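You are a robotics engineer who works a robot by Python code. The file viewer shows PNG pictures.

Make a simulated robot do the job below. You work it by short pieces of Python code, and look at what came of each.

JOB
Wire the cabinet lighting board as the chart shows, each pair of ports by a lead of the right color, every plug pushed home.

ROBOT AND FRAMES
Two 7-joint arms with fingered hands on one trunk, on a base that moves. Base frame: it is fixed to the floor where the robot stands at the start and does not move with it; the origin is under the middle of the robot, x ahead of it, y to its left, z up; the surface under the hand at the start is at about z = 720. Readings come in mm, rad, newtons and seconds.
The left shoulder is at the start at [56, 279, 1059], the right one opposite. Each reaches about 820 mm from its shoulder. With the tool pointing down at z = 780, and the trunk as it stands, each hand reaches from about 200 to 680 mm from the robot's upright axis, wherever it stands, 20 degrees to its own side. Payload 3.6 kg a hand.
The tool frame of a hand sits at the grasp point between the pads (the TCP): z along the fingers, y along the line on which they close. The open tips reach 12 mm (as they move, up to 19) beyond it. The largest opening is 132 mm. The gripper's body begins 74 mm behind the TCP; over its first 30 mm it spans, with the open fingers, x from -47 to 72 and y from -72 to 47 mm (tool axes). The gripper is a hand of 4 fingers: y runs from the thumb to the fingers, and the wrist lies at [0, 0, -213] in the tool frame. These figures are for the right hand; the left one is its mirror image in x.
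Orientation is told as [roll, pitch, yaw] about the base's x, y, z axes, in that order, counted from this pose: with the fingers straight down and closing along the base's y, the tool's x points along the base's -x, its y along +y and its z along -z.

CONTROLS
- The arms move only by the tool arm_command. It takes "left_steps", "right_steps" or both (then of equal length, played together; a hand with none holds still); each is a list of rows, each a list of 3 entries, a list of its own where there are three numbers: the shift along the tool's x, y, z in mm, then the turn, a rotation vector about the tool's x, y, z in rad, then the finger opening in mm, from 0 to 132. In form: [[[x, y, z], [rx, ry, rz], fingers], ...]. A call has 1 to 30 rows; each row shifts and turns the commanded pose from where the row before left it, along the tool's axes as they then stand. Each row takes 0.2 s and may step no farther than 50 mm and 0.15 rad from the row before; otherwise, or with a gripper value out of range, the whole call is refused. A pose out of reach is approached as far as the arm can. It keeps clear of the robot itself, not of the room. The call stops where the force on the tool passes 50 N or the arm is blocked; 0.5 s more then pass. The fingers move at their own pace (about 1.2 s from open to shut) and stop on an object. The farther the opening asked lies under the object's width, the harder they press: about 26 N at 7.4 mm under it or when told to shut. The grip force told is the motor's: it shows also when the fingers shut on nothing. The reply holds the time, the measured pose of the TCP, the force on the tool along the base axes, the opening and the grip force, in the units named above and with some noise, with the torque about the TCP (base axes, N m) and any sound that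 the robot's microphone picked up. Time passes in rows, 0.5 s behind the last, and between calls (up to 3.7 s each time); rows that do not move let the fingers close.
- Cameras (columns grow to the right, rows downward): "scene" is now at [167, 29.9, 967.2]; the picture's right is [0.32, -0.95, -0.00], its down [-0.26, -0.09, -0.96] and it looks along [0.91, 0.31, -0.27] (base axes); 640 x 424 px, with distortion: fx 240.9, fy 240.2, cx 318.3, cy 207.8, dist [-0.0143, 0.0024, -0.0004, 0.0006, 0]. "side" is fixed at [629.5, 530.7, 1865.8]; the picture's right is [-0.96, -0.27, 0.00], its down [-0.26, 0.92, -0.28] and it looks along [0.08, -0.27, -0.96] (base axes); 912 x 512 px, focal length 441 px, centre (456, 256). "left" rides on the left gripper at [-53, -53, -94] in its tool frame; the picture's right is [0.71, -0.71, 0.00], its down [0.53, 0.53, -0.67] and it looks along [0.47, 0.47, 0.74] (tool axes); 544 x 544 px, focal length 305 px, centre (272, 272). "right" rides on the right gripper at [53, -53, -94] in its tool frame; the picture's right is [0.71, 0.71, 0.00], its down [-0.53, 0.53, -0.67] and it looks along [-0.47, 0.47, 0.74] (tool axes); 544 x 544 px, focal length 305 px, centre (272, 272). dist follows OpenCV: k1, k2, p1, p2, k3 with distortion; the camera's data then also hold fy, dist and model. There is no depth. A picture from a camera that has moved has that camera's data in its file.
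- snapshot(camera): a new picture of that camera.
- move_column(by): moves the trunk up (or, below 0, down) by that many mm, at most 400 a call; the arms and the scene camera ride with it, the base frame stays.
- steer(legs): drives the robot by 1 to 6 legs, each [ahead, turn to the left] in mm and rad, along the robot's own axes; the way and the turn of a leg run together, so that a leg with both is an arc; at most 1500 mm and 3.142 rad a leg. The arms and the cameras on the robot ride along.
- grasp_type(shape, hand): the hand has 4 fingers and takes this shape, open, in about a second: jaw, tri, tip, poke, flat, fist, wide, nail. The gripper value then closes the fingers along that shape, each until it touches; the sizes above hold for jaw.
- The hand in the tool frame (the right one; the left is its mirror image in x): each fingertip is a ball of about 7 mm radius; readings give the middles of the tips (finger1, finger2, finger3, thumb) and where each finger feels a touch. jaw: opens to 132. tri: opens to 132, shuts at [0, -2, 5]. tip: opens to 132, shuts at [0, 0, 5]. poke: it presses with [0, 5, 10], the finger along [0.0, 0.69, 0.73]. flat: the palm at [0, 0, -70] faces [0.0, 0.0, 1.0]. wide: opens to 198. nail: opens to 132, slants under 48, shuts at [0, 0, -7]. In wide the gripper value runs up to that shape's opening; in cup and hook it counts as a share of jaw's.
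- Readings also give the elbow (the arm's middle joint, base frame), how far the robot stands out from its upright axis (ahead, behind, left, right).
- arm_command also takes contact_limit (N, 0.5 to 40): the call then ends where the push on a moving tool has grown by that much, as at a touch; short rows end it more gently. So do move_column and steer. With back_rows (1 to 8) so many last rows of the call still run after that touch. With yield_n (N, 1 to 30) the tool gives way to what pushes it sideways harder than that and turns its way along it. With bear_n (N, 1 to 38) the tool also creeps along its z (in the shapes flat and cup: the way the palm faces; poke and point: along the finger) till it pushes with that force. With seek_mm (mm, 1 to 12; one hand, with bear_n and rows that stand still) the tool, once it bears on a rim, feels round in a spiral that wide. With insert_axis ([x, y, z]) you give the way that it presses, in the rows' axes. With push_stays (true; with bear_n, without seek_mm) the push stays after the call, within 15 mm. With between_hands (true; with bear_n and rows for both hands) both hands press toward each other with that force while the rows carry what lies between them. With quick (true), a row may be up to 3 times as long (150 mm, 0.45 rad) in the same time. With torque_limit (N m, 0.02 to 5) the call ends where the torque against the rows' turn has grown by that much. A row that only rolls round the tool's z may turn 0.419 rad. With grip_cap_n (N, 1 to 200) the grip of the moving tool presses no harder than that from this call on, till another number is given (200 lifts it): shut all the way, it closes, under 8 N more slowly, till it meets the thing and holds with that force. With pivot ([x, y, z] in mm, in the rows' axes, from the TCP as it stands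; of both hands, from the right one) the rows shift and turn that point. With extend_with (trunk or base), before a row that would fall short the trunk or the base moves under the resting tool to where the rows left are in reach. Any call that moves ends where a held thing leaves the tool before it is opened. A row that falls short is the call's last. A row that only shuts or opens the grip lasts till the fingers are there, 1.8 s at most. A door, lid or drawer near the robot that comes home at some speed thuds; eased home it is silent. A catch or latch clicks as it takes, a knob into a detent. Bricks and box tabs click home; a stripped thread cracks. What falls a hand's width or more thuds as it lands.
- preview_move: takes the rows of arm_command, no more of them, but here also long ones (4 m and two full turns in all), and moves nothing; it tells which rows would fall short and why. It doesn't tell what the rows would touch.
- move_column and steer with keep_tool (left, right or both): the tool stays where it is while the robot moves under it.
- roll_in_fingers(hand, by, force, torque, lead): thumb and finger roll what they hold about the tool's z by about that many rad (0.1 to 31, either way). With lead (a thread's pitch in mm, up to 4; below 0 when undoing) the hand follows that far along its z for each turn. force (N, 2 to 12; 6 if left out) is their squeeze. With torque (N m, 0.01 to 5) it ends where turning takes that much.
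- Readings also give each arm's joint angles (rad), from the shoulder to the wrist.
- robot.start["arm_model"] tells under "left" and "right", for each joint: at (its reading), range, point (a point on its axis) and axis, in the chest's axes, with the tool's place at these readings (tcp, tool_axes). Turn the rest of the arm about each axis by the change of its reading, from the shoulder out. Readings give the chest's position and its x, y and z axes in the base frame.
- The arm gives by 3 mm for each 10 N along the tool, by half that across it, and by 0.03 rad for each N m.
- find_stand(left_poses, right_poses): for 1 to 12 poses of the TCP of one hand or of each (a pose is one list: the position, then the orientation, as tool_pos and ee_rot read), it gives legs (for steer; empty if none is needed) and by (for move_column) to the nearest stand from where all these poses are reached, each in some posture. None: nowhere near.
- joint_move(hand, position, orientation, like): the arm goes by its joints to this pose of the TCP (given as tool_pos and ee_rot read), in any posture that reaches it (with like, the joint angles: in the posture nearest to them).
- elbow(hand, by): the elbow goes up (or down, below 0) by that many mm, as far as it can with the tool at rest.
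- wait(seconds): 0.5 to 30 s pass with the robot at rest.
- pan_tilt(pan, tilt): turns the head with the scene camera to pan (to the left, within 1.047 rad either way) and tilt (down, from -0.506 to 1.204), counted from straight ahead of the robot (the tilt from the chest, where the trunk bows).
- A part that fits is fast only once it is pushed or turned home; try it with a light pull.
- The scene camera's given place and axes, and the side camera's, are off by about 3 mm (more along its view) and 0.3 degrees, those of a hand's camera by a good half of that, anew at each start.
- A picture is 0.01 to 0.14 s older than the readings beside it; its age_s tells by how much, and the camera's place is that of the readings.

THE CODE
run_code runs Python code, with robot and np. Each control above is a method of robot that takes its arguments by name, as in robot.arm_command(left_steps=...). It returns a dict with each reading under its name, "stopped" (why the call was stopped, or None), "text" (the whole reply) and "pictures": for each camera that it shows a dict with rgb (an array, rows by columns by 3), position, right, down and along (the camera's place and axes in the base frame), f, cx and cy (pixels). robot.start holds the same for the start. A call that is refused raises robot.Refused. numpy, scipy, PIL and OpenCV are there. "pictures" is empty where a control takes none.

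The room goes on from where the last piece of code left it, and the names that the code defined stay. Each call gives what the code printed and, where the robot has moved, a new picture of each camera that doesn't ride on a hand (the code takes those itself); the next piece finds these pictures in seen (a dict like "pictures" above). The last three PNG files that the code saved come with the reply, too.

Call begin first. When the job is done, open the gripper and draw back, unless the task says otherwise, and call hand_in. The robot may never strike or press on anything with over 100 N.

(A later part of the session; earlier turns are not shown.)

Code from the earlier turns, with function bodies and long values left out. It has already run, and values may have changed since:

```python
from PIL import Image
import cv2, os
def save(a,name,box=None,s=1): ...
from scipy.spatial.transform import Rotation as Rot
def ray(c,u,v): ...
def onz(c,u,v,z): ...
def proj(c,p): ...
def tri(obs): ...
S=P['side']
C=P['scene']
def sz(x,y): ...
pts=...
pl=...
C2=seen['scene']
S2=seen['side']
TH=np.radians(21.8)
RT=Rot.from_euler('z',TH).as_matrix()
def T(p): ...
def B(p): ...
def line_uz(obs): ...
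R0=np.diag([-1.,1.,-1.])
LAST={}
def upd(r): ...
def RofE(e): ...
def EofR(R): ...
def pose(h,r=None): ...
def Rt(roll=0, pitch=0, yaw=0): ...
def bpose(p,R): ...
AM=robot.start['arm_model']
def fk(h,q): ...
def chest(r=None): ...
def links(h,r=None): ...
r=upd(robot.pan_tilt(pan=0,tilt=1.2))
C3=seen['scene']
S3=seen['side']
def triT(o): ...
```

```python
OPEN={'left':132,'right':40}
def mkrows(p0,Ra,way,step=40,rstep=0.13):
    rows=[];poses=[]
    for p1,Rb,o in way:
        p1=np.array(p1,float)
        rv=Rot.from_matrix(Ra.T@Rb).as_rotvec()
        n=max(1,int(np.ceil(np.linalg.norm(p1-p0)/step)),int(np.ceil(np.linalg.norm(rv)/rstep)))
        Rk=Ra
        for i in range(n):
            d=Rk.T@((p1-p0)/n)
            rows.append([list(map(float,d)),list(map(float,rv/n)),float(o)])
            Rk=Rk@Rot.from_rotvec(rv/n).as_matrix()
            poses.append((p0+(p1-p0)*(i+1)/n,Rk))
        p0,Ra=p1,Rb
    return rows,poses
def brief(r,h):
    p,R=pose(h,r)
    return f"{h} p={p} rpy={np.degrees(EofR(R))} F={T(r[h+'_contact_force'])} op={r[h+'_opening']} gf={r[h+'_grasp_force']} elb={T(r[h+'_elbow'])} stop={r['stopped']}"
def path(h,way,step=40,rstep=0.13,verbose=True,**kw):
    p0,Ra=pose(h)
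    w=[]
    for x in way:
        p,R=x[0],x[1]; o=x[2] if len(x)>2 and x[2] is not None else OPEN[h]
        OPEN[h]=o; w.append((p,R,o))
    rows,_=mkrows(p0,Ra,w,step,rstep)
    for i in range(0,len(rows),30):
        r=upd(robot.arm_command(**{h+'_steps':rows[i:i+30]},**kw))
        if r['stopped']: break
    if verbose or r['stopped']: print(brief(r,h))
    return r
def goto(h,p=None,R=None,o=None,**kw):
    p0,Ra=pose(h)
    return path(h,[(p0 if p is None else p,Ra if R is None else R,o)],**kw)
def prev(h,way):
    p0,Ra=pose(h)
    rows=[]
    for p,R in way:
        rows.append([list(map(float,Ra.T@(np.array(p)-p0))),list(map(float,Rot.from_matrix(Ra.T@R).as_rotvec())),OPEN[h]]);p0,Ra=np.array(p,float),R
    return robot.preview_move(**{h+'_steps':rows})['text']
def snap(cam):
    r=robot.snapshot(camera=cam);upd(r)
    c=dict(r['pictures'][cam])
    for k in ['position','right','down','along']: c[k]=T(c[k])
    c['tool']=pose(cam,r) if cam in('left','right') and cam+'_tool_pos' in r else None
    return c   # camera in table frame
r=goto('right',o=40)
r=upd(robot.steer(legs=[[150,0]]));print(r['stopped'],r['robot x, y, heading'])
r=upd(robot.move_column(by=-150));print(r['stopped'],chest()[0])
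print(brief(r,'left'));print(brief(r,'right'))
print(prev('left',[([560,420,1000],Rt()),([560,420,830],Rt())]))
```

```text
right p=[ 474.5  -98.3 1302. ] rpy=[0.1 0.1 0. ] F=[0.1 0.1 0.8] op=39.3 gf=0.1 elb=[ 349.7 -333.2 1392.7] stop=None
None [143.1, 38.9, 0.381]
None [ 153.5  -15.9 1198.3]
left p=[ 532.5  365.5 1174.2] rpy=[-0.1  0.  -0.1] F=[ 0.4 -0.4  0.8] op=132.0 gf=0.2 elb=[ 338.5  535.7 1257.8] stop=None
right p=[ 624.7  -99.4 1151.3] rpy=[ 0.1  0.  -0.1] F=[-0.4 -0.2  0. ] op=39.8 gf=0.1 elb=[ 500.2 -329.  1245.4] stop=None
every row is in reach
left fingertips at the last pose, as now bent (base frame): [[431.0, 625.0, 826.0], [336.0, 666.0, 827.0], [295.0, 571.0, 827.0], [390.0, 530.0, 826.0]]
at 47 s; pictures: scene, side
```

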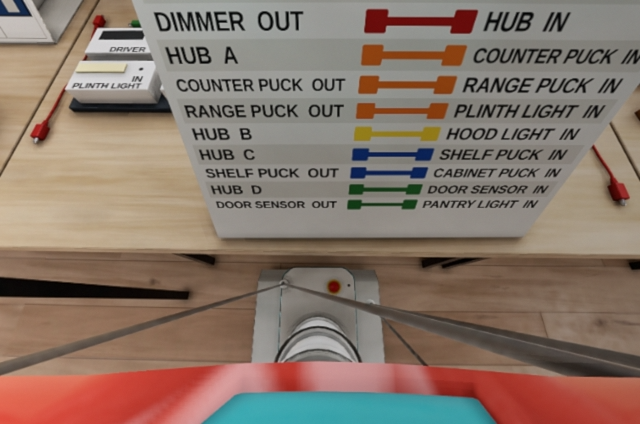

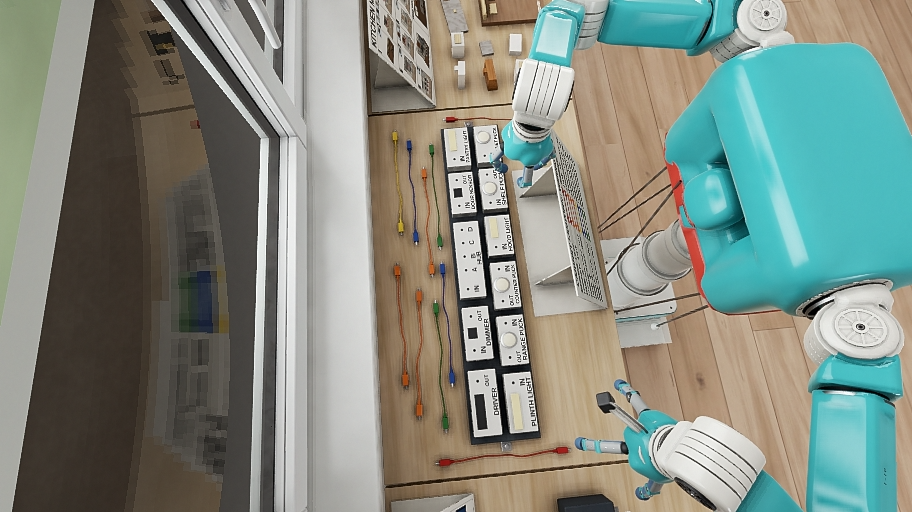

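```python
r=path('left',[([560,420,1000],Rt()),([555,430,830],Rt())])
c1=snap('left');print(c1['position'],c1['tool'])
r=goto('left',[546,439,770],Rt())
c2=snap('left')
save(np.hstack([c1['rgb'],c2['rgb']]),'a.png',s=1.5)
```

```text
left p=[554.8 430.  832.5] rpy=[-0.1  0.  -0.1] F=[ 0.6  0.5 -0.3] op=132.0 gf=0.0 elb=[ 308.6  548.4 1147.7] stop=None
[607.2 376.3 925.9] None
left p=[544.3 439.4 768.7] rpy=[-0.1  0.1 -0.2] F=[ 0.6  0.1 -0.8] op=132.0 gf=0.0 elb=[ 307.8  540.4 1114.7] stop=None
at 51 s; pictures: scene, side, a.png
```

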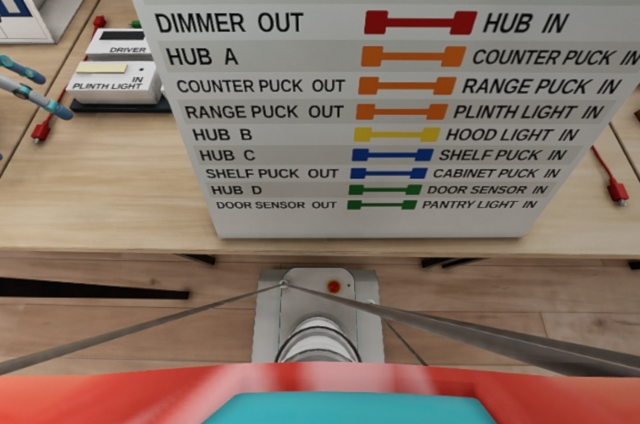

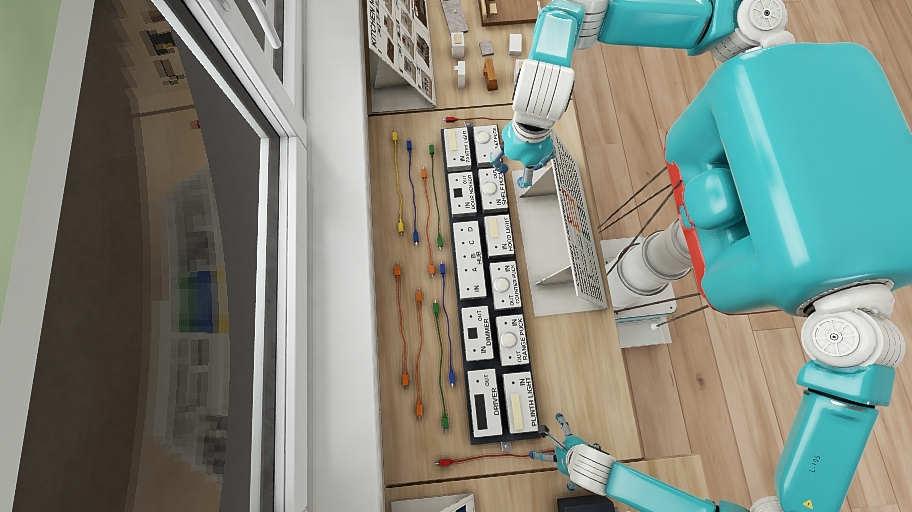

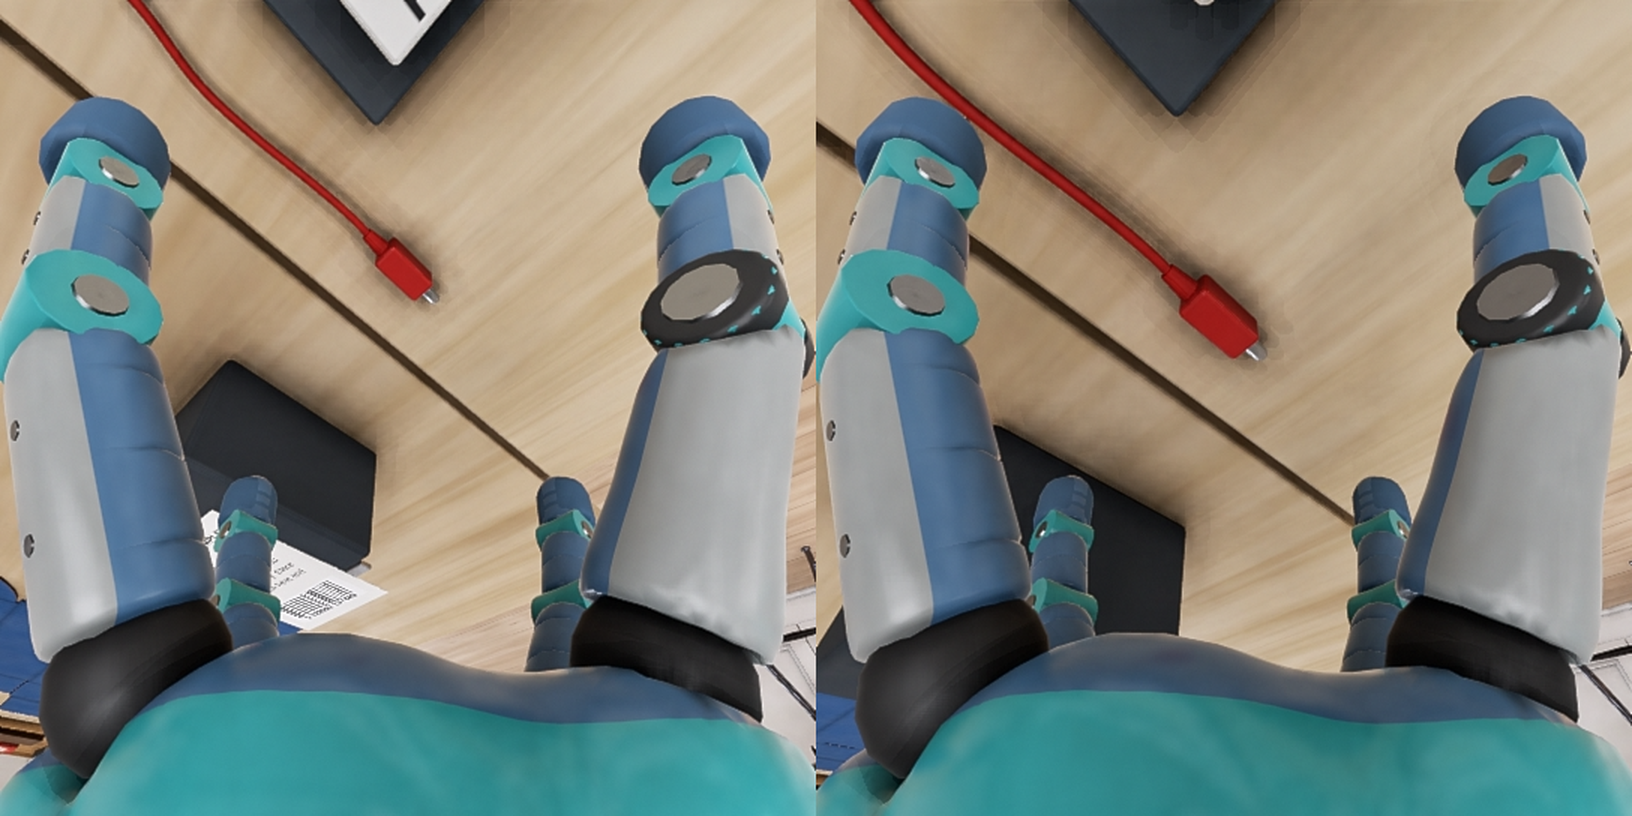

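```python
r=robot.snapshot(camera='left');print(r.keys(), r['text'])
def snap(cam):
    r=robot.snapshot(camera=cam)
    c=dict(r['pictures'][cam])
    for k in ['position','right','down','along']: c[k]=T(c[k])
    if cam in('left','right'): c['tool']=pose(cam)
    return c
r=goto('left',[546,441,745],Rt(0,0,45))
c3=snap('left')
r=goto('left',[546,441,745],Rt(0,0,-45))
c4=snap('left')
def crop(c,p,half=60,s=6,grid=10,marks=()):
    x,y=proj(c,p);x0,y0=int(x-half),int(y-half)
    im=Image.fromarray(c['rgb']).crop((x0,y0,x0+2*half,y0+2*half)).resize((2*half*s,2*half*s),Image.BICUBIC)
    a=np.array(im).copy()
    if grid:
        for g in range((x0//grid+1)*grid,x0+2*half,grid):
            X=int((g-x0+.5)*s);cv2.line(a,(X,0),(X,8),(255,255,0),1)
            if g%(2*grid)==0:cv2.putText(a,str(g),(X-14,22),0,.45,(0,0,0),1)
        for g in range((y0//grid+1)*grid,y0+2*half,grid):
            Y=int((g-y0+.5)*s);cv2.line(a,(0,Y),(8,Y),(255,255,0),1)
            if g%(2*grid)==0:cv2.putText(a,str(g),(10,Y+4),0,.45,(0,0,0),1)
    for m in marks:
        q=proj(c,m);cv2.drawMarker(a,(int((q[0]-x0)*s),int((q[1]-y0)*s)),(0,255,255),cv2.MARKER_CROSS,10,1)
    return a
save(np.hstack([crop(c3,[546,439,725],55,7),crop(c4,[546,439,725],55,7)]),'a.png')
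```

```text
dict_keys(['stopped', 'text', 'taken', 'pictures']) taken
left p=[542.3 440.6 745.7] rpy=[ 0.1  0.3 44.3] F=[-8.6 -2.2  2.7] op=132.0 gf=0.0 elb=[ 302.9  531.6 1090.9] stop=None
left p=[552.1 444.6 745. ] rpy=[  0.9   0.1 -43.5] F=[1.9 5.2 0.3] op=131.1 gf=0.1 elb=[ 318.5  531.8 1107.9] stop=None
at 56 s; pictures: scene, side, a.png
```

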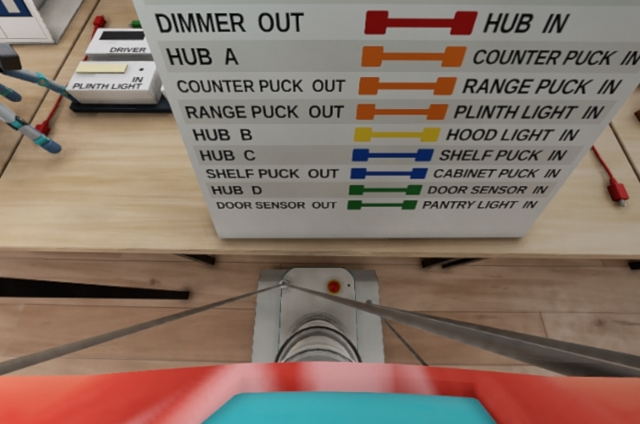

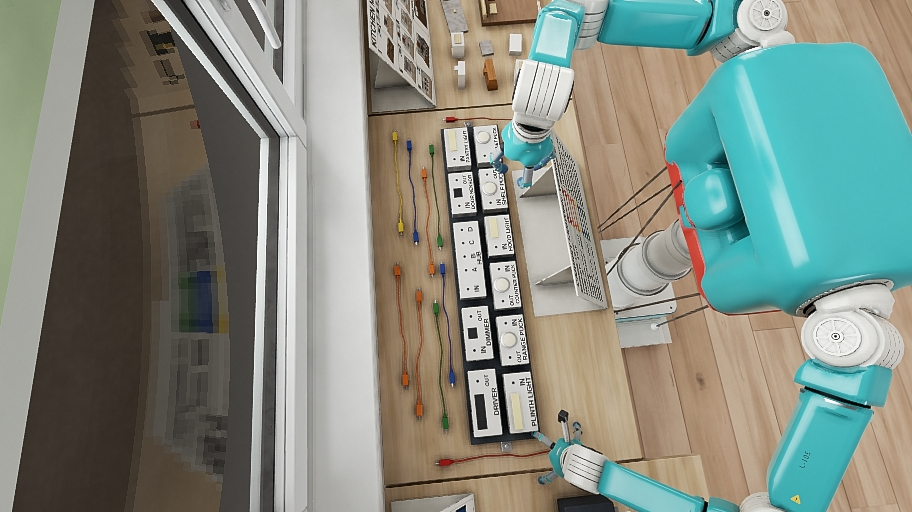

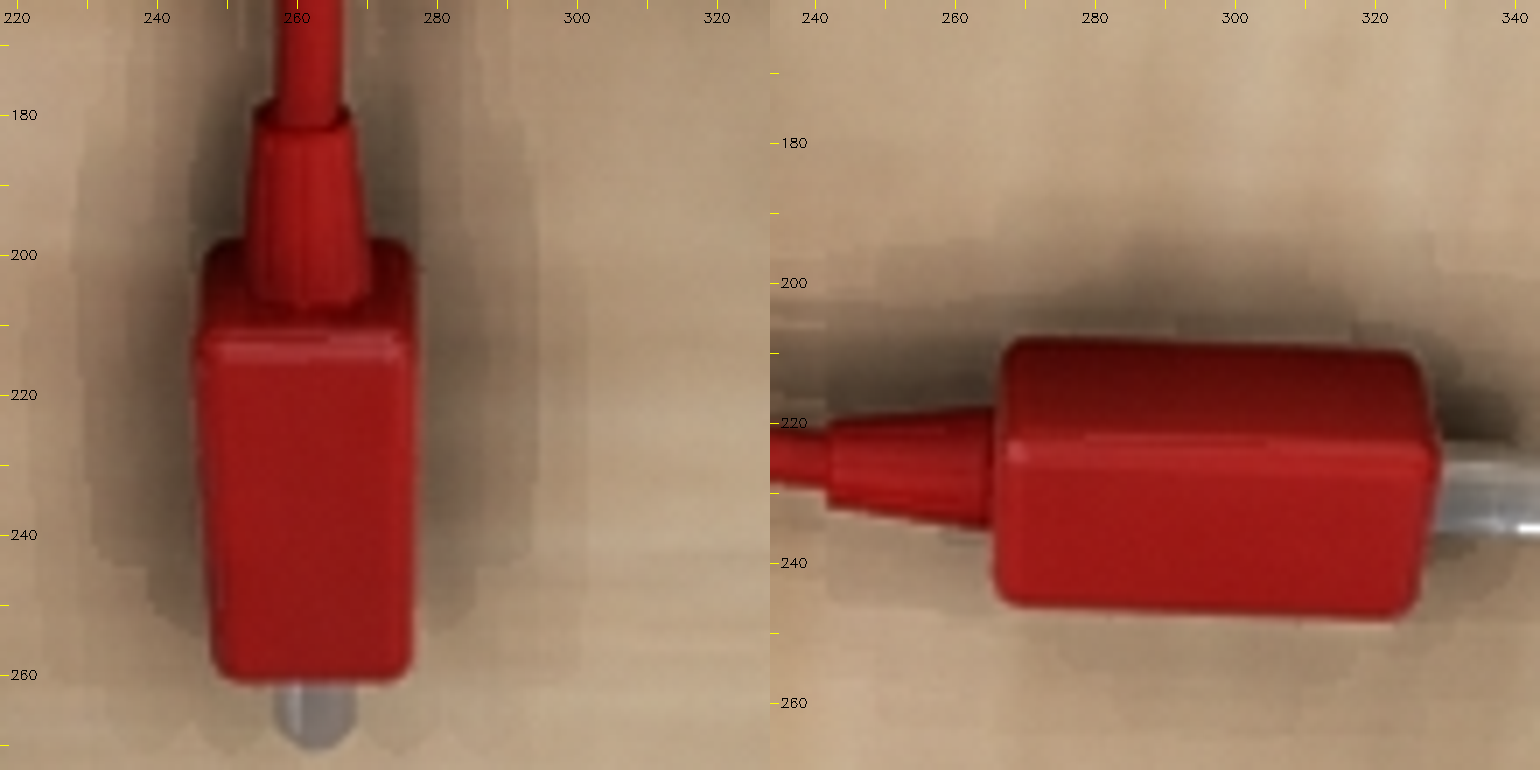

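```python
r=goto('left',[546,445,800],Rt(0,0,-45))
# top face corners
print('rear top right',tri([(c3,277,211.5),(c4,265.5,223)]))
print('rear top left',tri([(c3,245.5,211.5),(c4,265,246.5)]))
print('front top right',tri([(c3,276.5,261.5),(c4,329.5,225)]))
print('front top left',tri([(c3,248,261.5),(c4,326.5,248.5)]))
print('rear bottom right',tri([(c3,276.5,197.5),(c4,267,207.5)]))
print('tail end',tri([(c3,261,180),(c4,242,226)]))
save(crop(c4,[546,439,725],70,7),'a.png')
```

```text
left p=[544.5 440.5 798.9] rpy=[ -0.3  -0.1 -45.2] F=[ 0.   0.1 -0.8] op=131.1 gf=0.1 elb=[ 304.6  547.5 1140.5] stop=None
rear top right (array([555.6, 437.5, 733.8]), [array([ 0.7, -0.9]), array([0.7, 0.8])])
rear top left (array([555.6, 449.9, 733.4]), [array([ 0.8, -1.1]), array([0.8, 0.9])])
front top right (array([529.7, 437.8, 733.5]), [array([ 0.6, -0.9]), array([0.7, 0.9])])
front top left (array([528.9, 450.8, 732.3]), [array([ 0.5, -0.8]), array([0.6, 0.8])])
rear bottom right (array([555.2, 437.5, 721.9]), [array([ 0.7, -1. ]), array([0.8, 0.9])])
tail end (array([565.8, 443.6, 727.5]), [array([ 0.7, -1. ]), array([0.7, 0.8])])
at 57 s; pictures: scene, side, a.png
```

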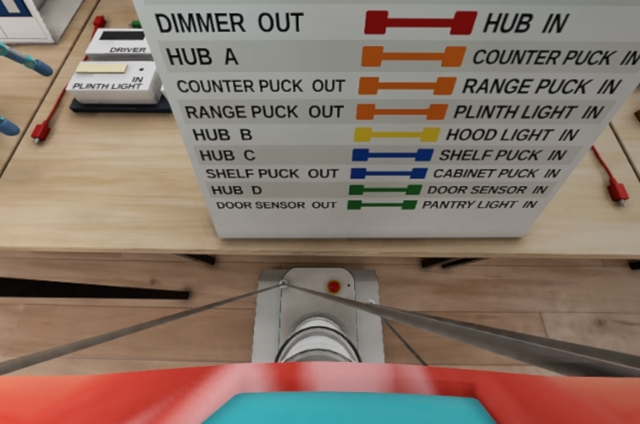

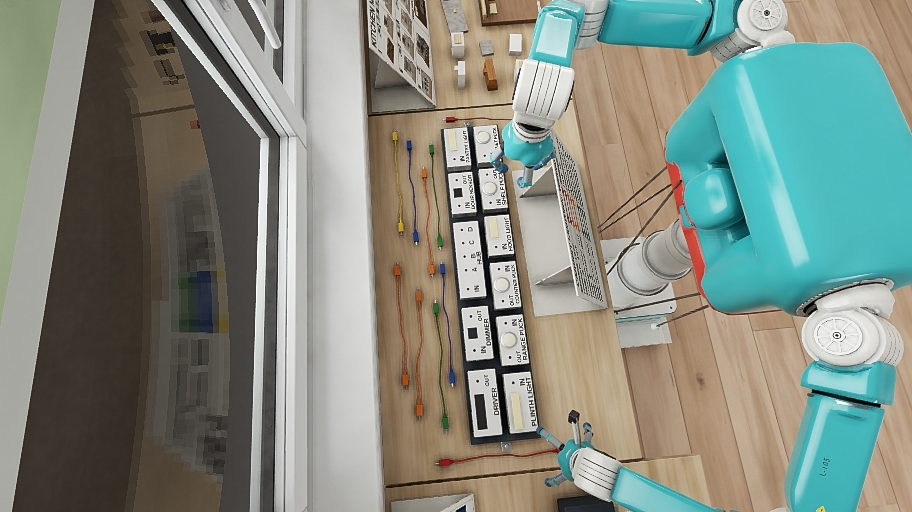

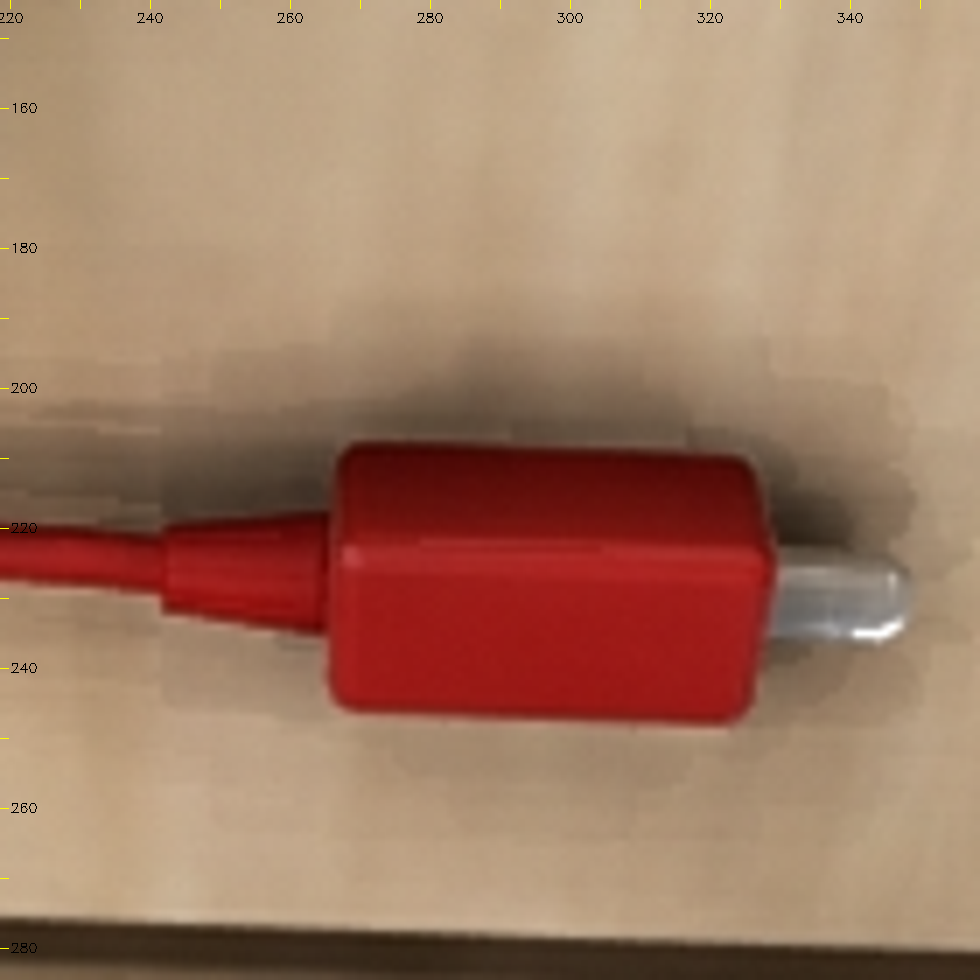

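```python
views=[]
for p,yaw in [([600,400,860],-45),([660,300,860],-45),([700,260,830],-45),([700,260,830],45),([660,300,860],45)]:
    r=goto('left',p,Rt(0,0,yaw))
    views.append(snap('left'))
save(np.hstack([v['rgb'][:440] for v in views[:3]]),'a.png')
save(np.hstack([v['rgb'][:440] for v in views[3:]]),'b.png')
```

```text
left p=[599.2 398.3 860.7] rpy=[ -0.4  -0.1 -45.3] F=[-0.  -0.3  0. ] op=131.1 gf=0.0 elb=[ 349.7  525.2 1148.3] stop=None
left p=[659.9 302.6 860.1] rpy=[  0.3   0.1 -45.3] F=[-0.2  0.3  0.1] op=131.1 gf=0.1 elb=[ 420.1  459.1 1125.9] stop=None
left p=[698.9 261.8 828.3] rpy=[  0.3   0.1 -44.6] F=[ 0.   0.9 -0.3] op=131.1 gf=0.1 elb=[ 454.5  399.6 1105.5] stop=None
left p=[702.5 259.9 830.3] rpy=[-0.2  0.2 45.1] F=[0.6 0.3 0.3] op=131.1 gf=0.0 elb=[ 449.2  396.5 1086.8] stop=None
left p=[661.5 299.2 860.7] rpy=[ 0.2  0.1 44.8] F=[-1.3 -0.6 -0.3] op=131.1 gf=0.0 elb=[ 418.8  453.5 1103.8] stop=None
at 64 s; pictures: scene, side, a.png, b.png
```

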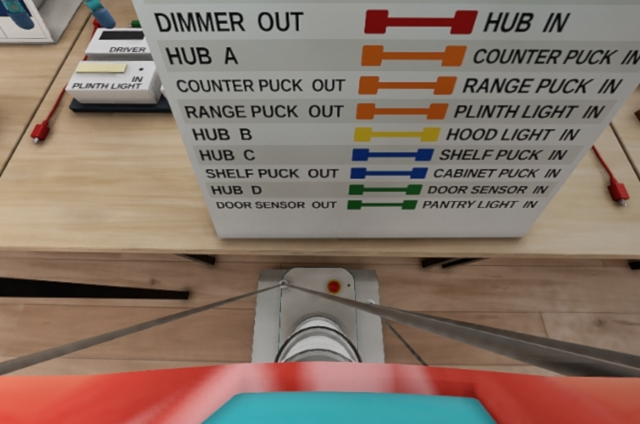

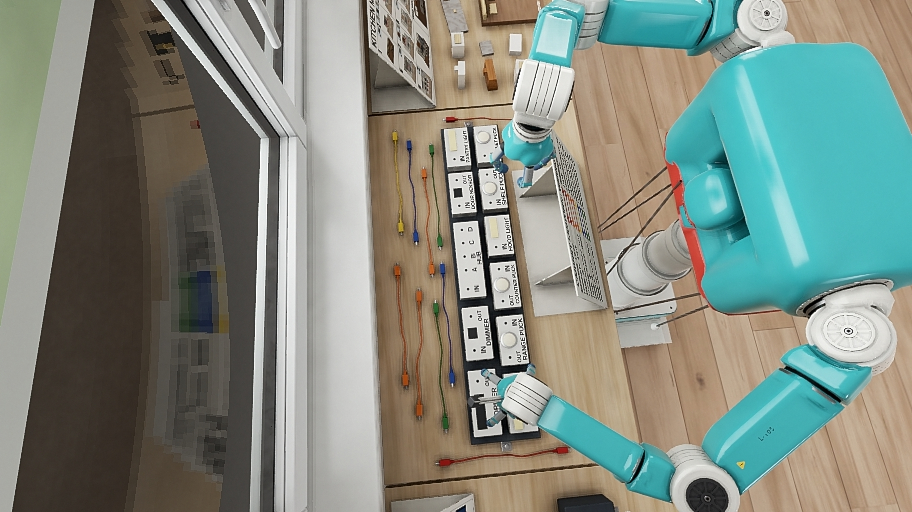

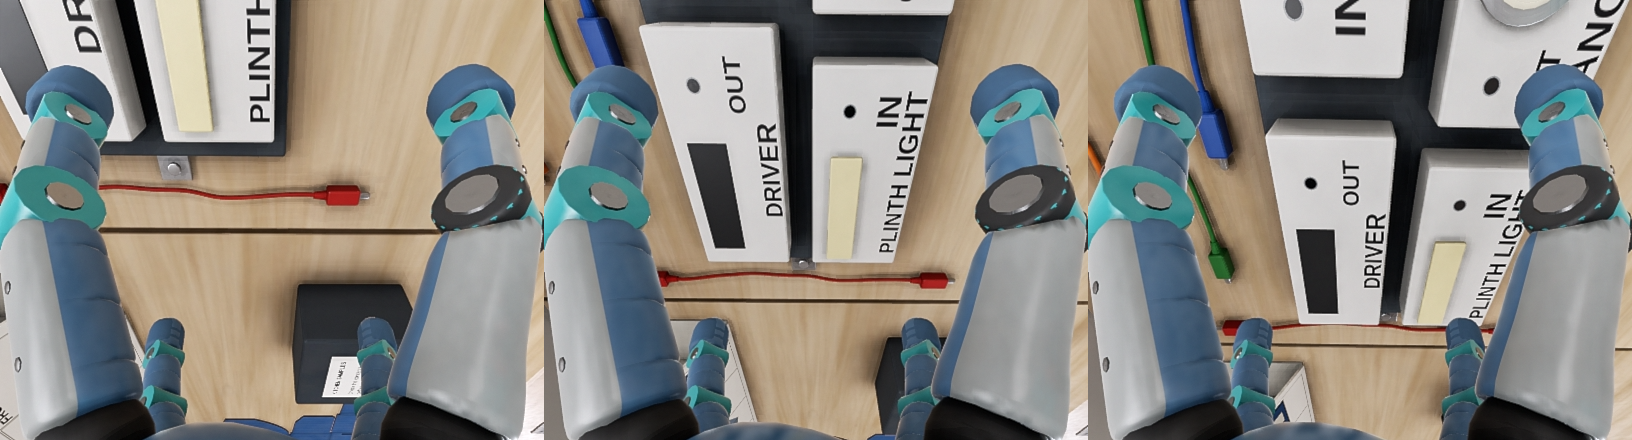

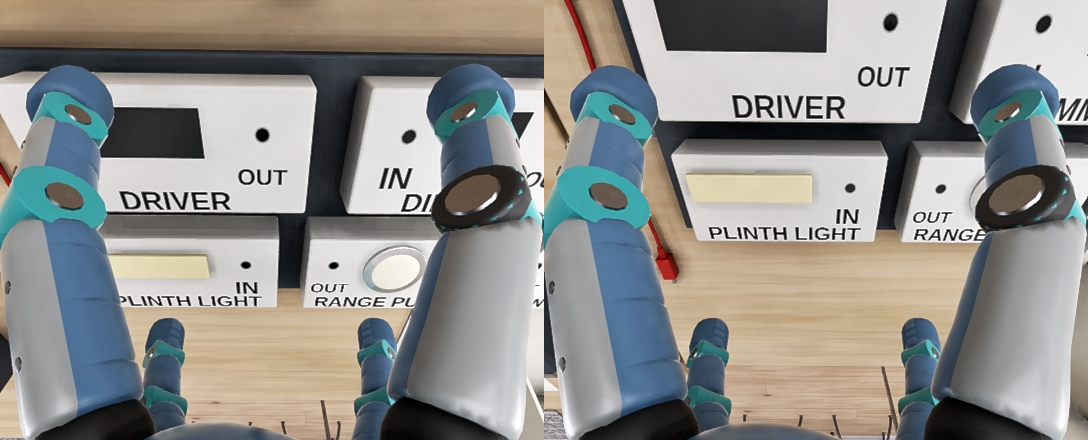

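```python
v0,v1,v2,v3,v4=views
def hole_px(c,u,v,r=12):
    g=c['rgb'].astype(float).mean(2);x0,y0=int(u)-r,int(v)-r
    w=g[y0:y0+2*r+1,x0:x0+2*r+1];bg=np.percentile(w,75);mn=w.min()
    m=(w<(bg+mn)/2+0.15*(bg-mn)).astype(np.uint8)
    n,lab,st,ce=cv2.connectedComponentsWithStats(m)
    if n<2: return None
    k=1+np.argmin(np.hypot(*(ce[1:]-r).T)+100*(st[1:,4]<6))
    return ce[k][0]+x0+.5,ce[k][1]+y0+.5
def trih(obs): return tri([(c,*hole_px(c,u,v)) for c,u,v in obs])
print('driver out',trih([(v1,149,86),(v2,222,183),(v3,262,135),(v4,347,22)]))
print('plinth in',trih([(v1,305,112),(v2,371,205),(v3,246,265),(v4,306,188)]))
print('range out',trih([(v2,403,86),(v3,333,266),(v4,397,189)]))
print('dimmer in',trih([(v3,408,136),(v4,500,23)]))
print('driver corner front right',tri([(v1,235,24),(v2,307,122),(v3,305,213),(v4,376,123)]))
print('plinth corner front left',tri([(v0,275,142),(v1,355,262),(v4,153,241)]))
print('plinth corner front right',tri([(v1,393,64),(v3,277,307),(v4,330,241)]))
print('board corner',tri([(v0,287,157),(c1,377/1.5,124/1.5),(c2,(1177-816)/1.5,115/1.5)]))
print('plinth strip',tri([(v1,318,158),(v3,208,255),(v4,268,175)]))
```

```text
driver out (array([726.9, 262.9, 764.4]), [array([1.2, 2.2]), array([-0.5,  0.5]), array([ 2.2, -1.8]), array([0.1, 1.7])])
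plinth in (array([641.5, 276. , 764.5]), [array([0.8, 2. ]), array([-1. ,  0.4]), array([ 1.6, -1.1]), array([0.1, 0.9])])
range out (array([640.3, 215.8, 764. ]), [array([-0.7,  1.4]), array([ 1.2, -1. ]), array([-0.6,  1.3])])
dimmer in (array([727. , 193. , 770.3]), [array([-0.2, -0.1]), array([0.2, 0. ])])
driver corner front right (array([679.6, 236.1, 756.1]), [array([ 0.1, -1.2]), array([3.4, 6.9]), array([ 4. , -4.6]), array([0., 1.])])
plinth corner front left (array([595.8, 390. , 761.4]), [array([2.3, 1.5]), array([-3.1,  0.4]), array([2.2, 1. ])])
plinth corner front right (array([597.9, 254.4, 764. ]), [array([0. , 3.7]), array([ 1.3, -1.1]), array([0.7, 0.5])])
board corner (array([590. , 408.6, 734.1]), [array([-2.5, -0.3]), array([0.8, 2.1]), array([2.2, 1.3])])
plinth strip (array([635.2, 305.9, 744.6]), [array([-7.6, -5.1]), array([ 1.4, -1.6]), array([-5.3,  9.5])])
at 64 s; pictures: none, as the robot has not moved
```

```python
from scipy.optimize import least_squares
PORT={k:T(onz(S,*sz(*v),763)) for k,v in pts.items()}
for k in ['driver out','plinth in','range out']: print(k,PORT[k])
def detect_hole(c,p,r=None,tol=9):
    u,v=proj(c,p);dist=np.linalg.norm(p-c['position'])
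    if (p-c['position'])@c['along']<20: return None
    rad=3.2*c['f']/((p-c['position'])@c['along'])
    r=int(rad*1.6+tol)
    if not(r+1<u<c['rgb'].shape[1]-r-1 and r+1<v<c['rgb'].shape[0]-r-1): return None
    x0,y0=int(u)-r,int(v)-r
    W=c['rgb'][y0:y0+2*r+1,x0:x0+2*r+1].astype(float);w=W.mean(2)
    bg=np.percentile(w,70)
    if bg<120: return None
    m=(w<bg*0.72).astype(np.uint8)
    n,lab,st,ce=cv2.connectedComponentsWithStats(m)
    best=None
    for k in range(1,n):
        x,y,ww,hh,a=st[k]
        if x==0 or y==0 or x+ww==2*r+1 or y+hh==2*r+1: continue
        if not 0.35<a/(np.pi*rad*rad)<1.8 or a/(ww*hh)<0.6: continue
        ring=cv2.dilate((lab==k).astype(np.uint8),np.ones((7,7)))-cv2.dilate((lab==k).astype(np.uint8),np.ones((4,4)))
        px=W[ring>0]
        if (px.max(1)-px.min(1)).mean()>25: continue
        e=np.hypot(ce[k][0]+x0+.5-u,ce[k][1]+y0+.5-v)
        if e<tol and (best is None or e<best[0]): best=(e,ce[k][0]+x0+.5,ce[k][1]+y0+.5)
    return None if best is None else best[1:]
for p,yaw in [([660,240,850],0),([660,240,850],-45),([660,240,850],-90),([660,240,850],-135),([700,240,815],-135),([700,240,815],-70),([640,250,810],-45),([640,250,810],20),([690,220,820],45),([690,220,820],90),([690,220,880],90),([690,200,880],0)]:
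    r=goto('left',p,Rt(0,0,yaw),verbose=False)
    upd(robot.wait(seconds=0.5))
    views.append(snap('left'))
print(brief(r,'left'),LAST['left_joint angles'])
OBS={'left':[],'right':[]}
for i,c in enumerate(views):
    for k,p in PORT.items():
        d=detect_hole(c,p,tol=14)
        if d: OBS['left'].append((c,k,d))
print(len(OBS['left']),{k:sum(o[1]==k for o in OBS['left']) for k in PORT})
```

```text
driver out [729.1 260.  763. ]
plinth in [644.8 272.3 763. ]
range out [644.1 213.  763. ]
left p=[692.  199.9 881.4] rpy=[-0.1 -0.2 -0.2] F=[-0.4  0.5 -0.6] op=131.1 gf=0.0 elb=[ 481.5  383.5 1180.4] stop=None [1.36, 0.75, -1.494, 1.306, -1.56, 1.267, -0.747]
63 {'driver out': 13, 'dimmer in': 11, 'dimmer out': 1, 'hub in': 0, 'A': 0, 'B': 0, 'C': 0, 'D': 0, 'door in': 0, 'door out': 0, 'pantry in': 0, 'plinth in': 16, 'range out': 15, 'range in': 4, 'counter out': 3, 'counter in': 0, 'hood in': 0, 'shelf in': 0, 'shelf out': 0, 'cab in': 0}
at 91 s; pictures: scene, side
```

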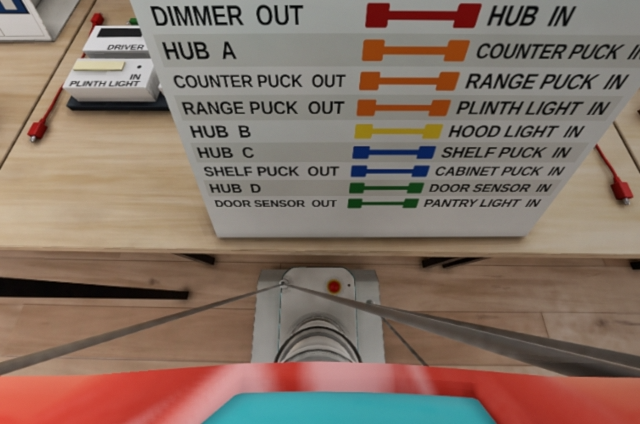

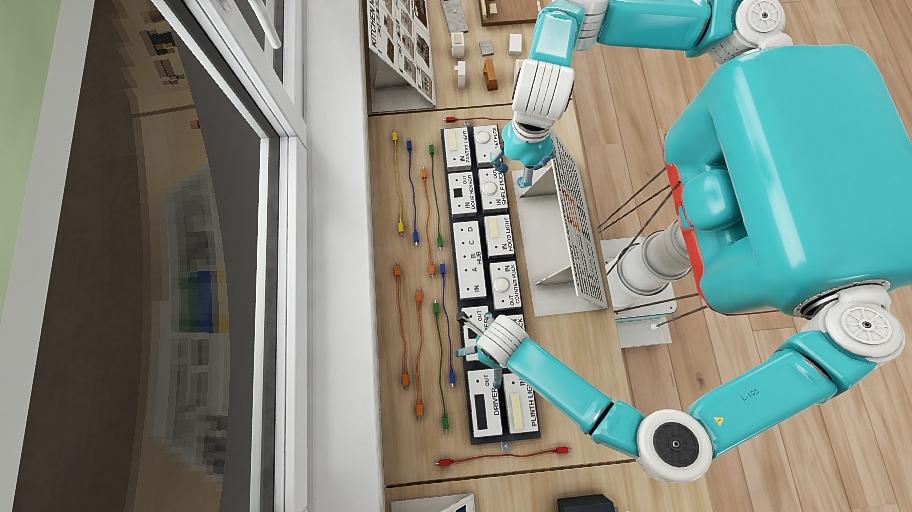

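```python
CAL={'left':np.zeros(6),'right':np.zeros(6)}
def corr(c,x):
    A=np.array([c['right'],c['down'],c['along']]).T
    d=dict(c);d['position']=c['position']+A@x[:3]
    A=A@Rot.from_rotvec(x[3:6]/100).as_matrix()
    d['right'],d['down'],d['along']=A.T
    return d
def ba(hs,minobs=3):
    obs=[(h,c,k,d) for h in hs for c,k,d in OBS[h]]
    keys=[k for k in PORT if sum(o[2]==k for o in obs)>=minobs]
    obs=[o for o in obs if o[2] in keys]
    def f(x):
        cal={h:x[6*i:6*i+6] for i,h in enumerate(hs)};n=6*len(hs)
        z=x[n];pp=x[n+1:].reshape(-1,2)
        res=[proj(corr(c,cal[h]),[*pp[keys.index(k)],z])-d for h,c,k,d in obs]
        return np.concatenate(res+[cal[h]/np.array([2,2,2,.3,.3,.3])*.7 for h in hs])
    x0=np.concatenate([np.zeros(6*len(hs)),[763]]+[PORT[k][:2] for k in keys])
    s=least_squares(f,x0,loss='soft_l1')
    n=6*len(hs)
    res=f(s.x)[:2*len(obs)].reshape(-1,2)
    print('rms',np.sqrt((res**2).mean()),'max',np.abs(res).max(),'z',s.x[n])
    for i,h in enumerate(hs): print(h,np.round(s.x[6*i:6*i+6],2).tolist())
    return {h:s.x[6*i:6*i+6] for i,h in enumerate(hs)},{k:np.array([*s.x[n+1+2*i:n+3+2*i],s.x[n]]) for i,k in enumerate(keys)}
cal,pp=ba(['left'])
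for k in pp: print(k,pp[k],pp[k]-PORT[k])
# camera in tool frame
for c in views[5:9]:
    p,R=c['tool'];print(R.T@(c['position']-p),np.round(R.T@c['along'],4).tolist())
```

```text
rms 0.8910717838752529 max 2.348899708240964 z 765.555094978005
left [0.72, 0.8, 0.26, -0.21, -0.14, -0.23]
driver out [726.  263.2 765.6] [-3.1  3.2  2.6]
dimmer in [725.1 189.9 765.6] [-3.7  3.1  2.6]
plinth in [640.8 276.2 765.6] [-4.   3.9  2.6]
range out [640.1 216.  765.6] [-3.9  3.   2.6]
range in [639.2 131.2 765.6] [-3.8  2.   2.6]
counter out [638.8  74.6 765.6] [-3.7  1.9  2.6]
[-54.  -53.1 -93.5] [0.4724, 0.4736, 0.7434]
[-53.1 -53.2 -93.7] [0.4717, 0.4698, 0.7462]
[-54.5 -53.3 -94.1] [0.4717, 0.4719, 0.7448]
[-54.  -54.  -95.1] [0.4715, 0.4716, 0.7451]
at 91 s; pictures: none, as the robot has not moved
```

```python
CAL['left']=cal['left']
for k in PORT: PORT[k]=pp[k] if k in pp else PORT[k]+[-3.7,2.5,2.5]
def snap(cam):
    r=robot.snapshot(camera=cam)
    c=dict(r['pictures'][cam])
    for k in ['position','right','down','along']: c[k]=T(c[k])
    if cam in('left','right'):
        c['raw']=dict(c);c['tool']=pose(cam);c=corr(c,CAL[cam])
    return c
def mpose(h,n=4):
    ps=[];Rs=[]
    for i in range(n):
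        r=upd(robot.wait(seconds=0.5));p,R=pose(h);ps.append(p);Rs.append(R)
    return np.mean(ps,0),Rot.from_matrix(Rs).mean().as_matrix()
def shape(h,s):
    upd(robot.grasp_type(shape=s,hand=h));OPEN[h]=132
upd(robot.pan_tilt(pan=0.9,tilt=0.5))
goto('left',[549,444,880],Rt())
shape('left','tip')
goto('left',o=30)
goto('left',[549,444,750],Rt())
c=snap('left');print(LAST['left_fingertips'])
save(crop(c,[543,444,727],110,4,20,marks=[[555.6,437.5,733],[529.5,450.5,733],[549,444,733]]),'a.png')
```

```text
left p=[549.6 443.7 878.5] rpy=[-0.2 -0.2 -0. ] F=[-0.5 -0.9  0.9] op=131.1 gf=0.0 elb=[ 317.4  546.5 1230.3] stop=None
left p=[549.8 443.3 875. ] rpy=[-0.1 -0.1 -0. ] F=[ 0.2  0.2 -0.2] op=31.0 gf=0.0 elb=[ 317.4  546.5 1230.3] stop=None
left p=[547.7 442.1 752.9] rpy=[-0.1 -0.1 -0. ] F=[-0.9  0.  -0.5] op=29.0 gf=0.1 elb=[ 350.2  529.9 1158.9] stop=None
[[-92.7, 0.0, -6.2], [-0.2, 21.9, 4.6], [96.0, -0.1, -8.0], [-0.4, -20.8, 5.0]]
at 99 s; pictures: scene, side, a.png
```

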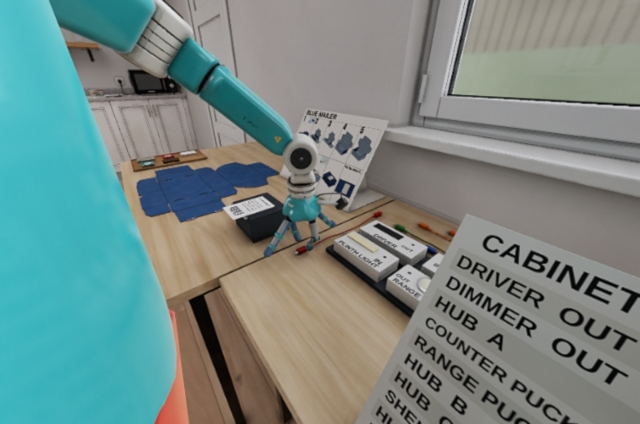

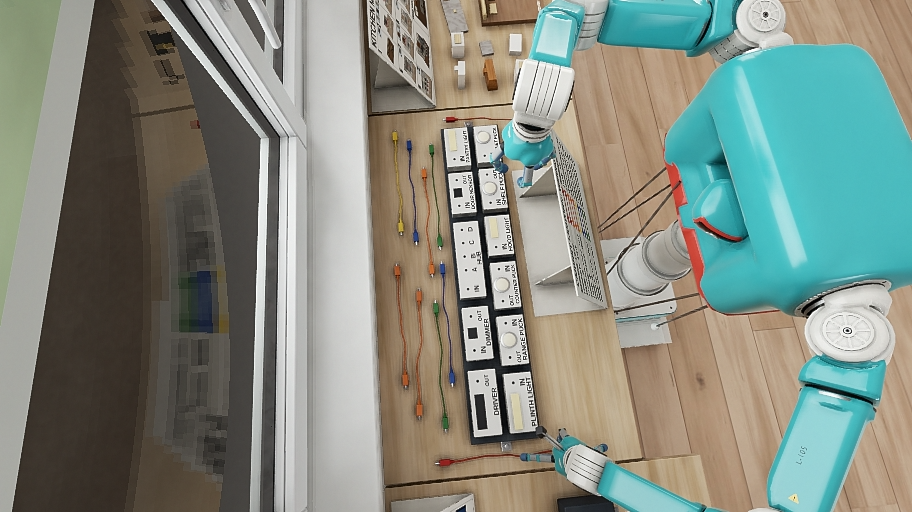

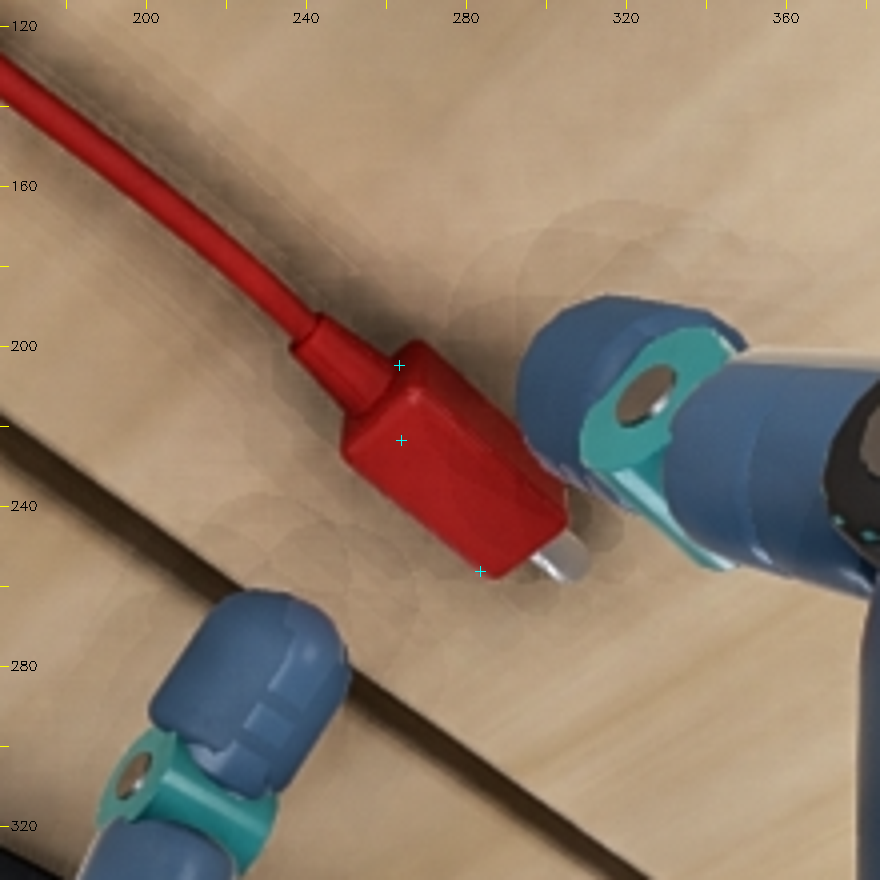

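```python
def fine(h,p,R,tol=0.7,n=3,**kw):
    for i in range(n):
        q,Q=mpose(h,2)
        e=np.array(p)-q;a=Rot.from_matrix(Q.T@R).as_rotvec()
        if np.linalg.norm(e)<tol and np.linalg.norm(a)<0.008: break
        rows,_=mkrows(q,Q,[(p,R,OPEN[h])])
        upd(robot.arm_command(**{h+'_steps':rows},**kw))
    return e
def grip(h,o,cap=None,n=1):
    OPEN[h]=o;kw={} if cap is None else {'grip_cap_n':cap}
    r=upd(robot.arm_command(**{h+'_steps':[[[0,0,0],[0,0,0],o]]*n},**kw));return r
print(fine('left',[548,443.5,740],Rt(0,0,0)))
r=goto('left',[548,443.5,730],Rt(),step=2,contact_limit=3)
print(r['text'][:600])
```

```text
[-0.1  0.6 -0.4]
left p=[547.5 444.8 733. ] rpy=[ 0.2 -0.3 -0.1] F=[-0.5  0.3  0.3] op=30.5 gf=0.0 elb=[ 354.5  525.1 1144.4] stop=stopped in row 6 (left hand): the force on the tool changed by as much as was asked; the commanded pose now lies on the row's line, as far along as the tool got
clock: 105.6
left_tool_pos: [343.2, 616.3, 733.0]
left_ee_rot: [0.003, -0.005, 0.379]
left_contact_force: [-0.6, 0.1, 0.3]
left_torque: [-0.05, 0.01, 0.0]
left_opening: 30.5
left_grasp_force: 0.0
left_shape: tip
left_fingertips: [[-92.7, 0.0, -6.2], [-0.2, 21.9, 4.6], [96.0, -0.1, -8.0], [0.2, -22.0, 5.7]]
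left_joint angles: [0.913, 1.239, -1.607, 1.527, -1.695, 0.812, -1.028]
left_elbow: [134.1, 619.2, 1144.4]
right_tool_pos: [616.2, 138.6, 1151.2]
right_ee_rot: [0.002, 0.001, 0.381]
right_contact_force: [-0.4, -0.3, -0.9]
right_torque: [-0.02, -0.01, 0.01]
right_opening: 39.8
right_grasp_for
at 106 s; pictures: scene, side
```

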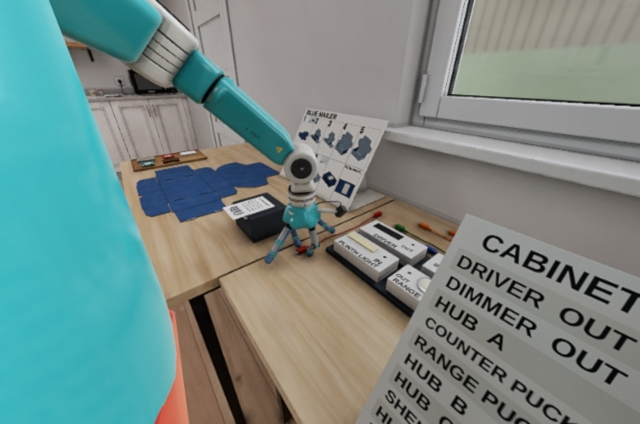

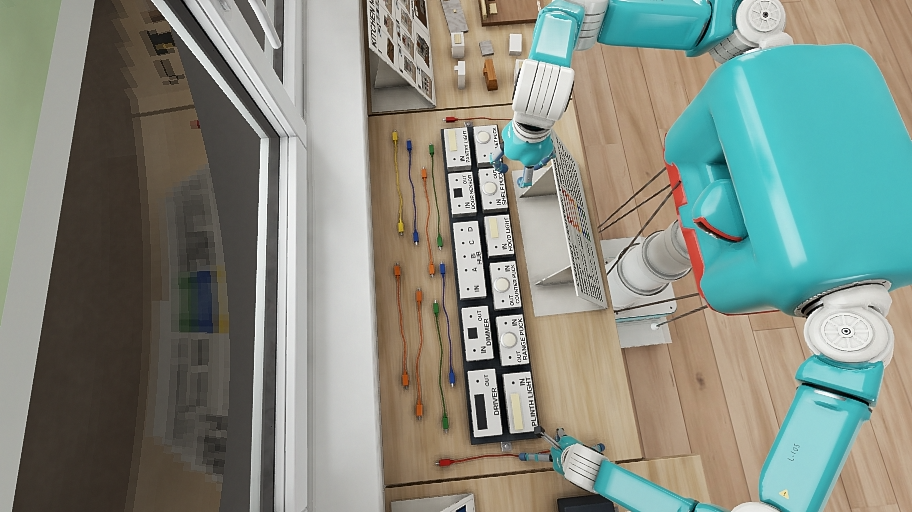

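```python
def tcrop(c,off=(0,0,10),half=75,s=4,marks=()):
    p,R=c['tool'];return crop(c,p+R@np.array(off,float),half,s,20,marks=[p+R@np.array(m,float) for m in marks])
ims=[tcrop(snap('left'))]
r=grip('left',0,cap=5);print(brief(r,'left'),r['left_fingertips'],[k for k in r if 'touch' in k])
print(r['text'][:500])
ims.append(tcrop(snap('left')))
r=goto('left',[548,444,790],Rt(),step=8)
c=snap('left');ims.append(tcrop(c))
save(np.hstack(ims),'a.png');save(c['rgb'],'b.png')
sc=snap('scene');save(crop(sc,[560,444,780],60,6),'c.png')
```

```text
left p=[547.9 443.8 733.7] rpy=[ 0.2 -0.3 -0.1] F=[ 0.3 -0.1 -0.5] op=8.5 gf=4.9 elb=[ 354.5  525.1 1144.4] stop=None [[-92.7, 0.0, -6.2], [-0.1, 12.0, 5.8], [96.0, -0.1, -8.0], [-0.2, -11.3, 6.0]] ['left_touch']
clock: 106.7
left_tool_pos: [343.9, 615.5, 733.7]
left_ee_rot: [0.003, -0.005, 0.379]
left_contact_force: [0.3, 0.0, -0.5]
left_mean force: [0.03, -0.25, 0.72]
left_torque: [0.0, 0.0, -0.02]
left_opening: 8.5
left_grasp_force: 4.9
left_shape: tip
left_fingertips: [[-92.7, 0.0, -6.2], [-0.1, 12.0, 5.8], [96.0, -0.1, -8.0], [-0.2, -11.3, 6.0]]
left_touch: [-, [-0.2, 7.0, 6.3], -, [0.3, -5.3, 5.9]]
left_joint angles: [0.915, 1.239, -1.607, 1.529, -1.695, 0.812, -1.026]
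left_elbow: [134.1, 619.2, 11
left p=[549.6 445.2 789.3] rpy=[-0.2 -0.1  0.1] F=[-0.  -0.1  0.4] op=10.5 gf=4.8 elb=[ 339.2  536.3 1182.3] stop=None
at 109 s; pictures: scene, side, a.png, b.png, c.png
```

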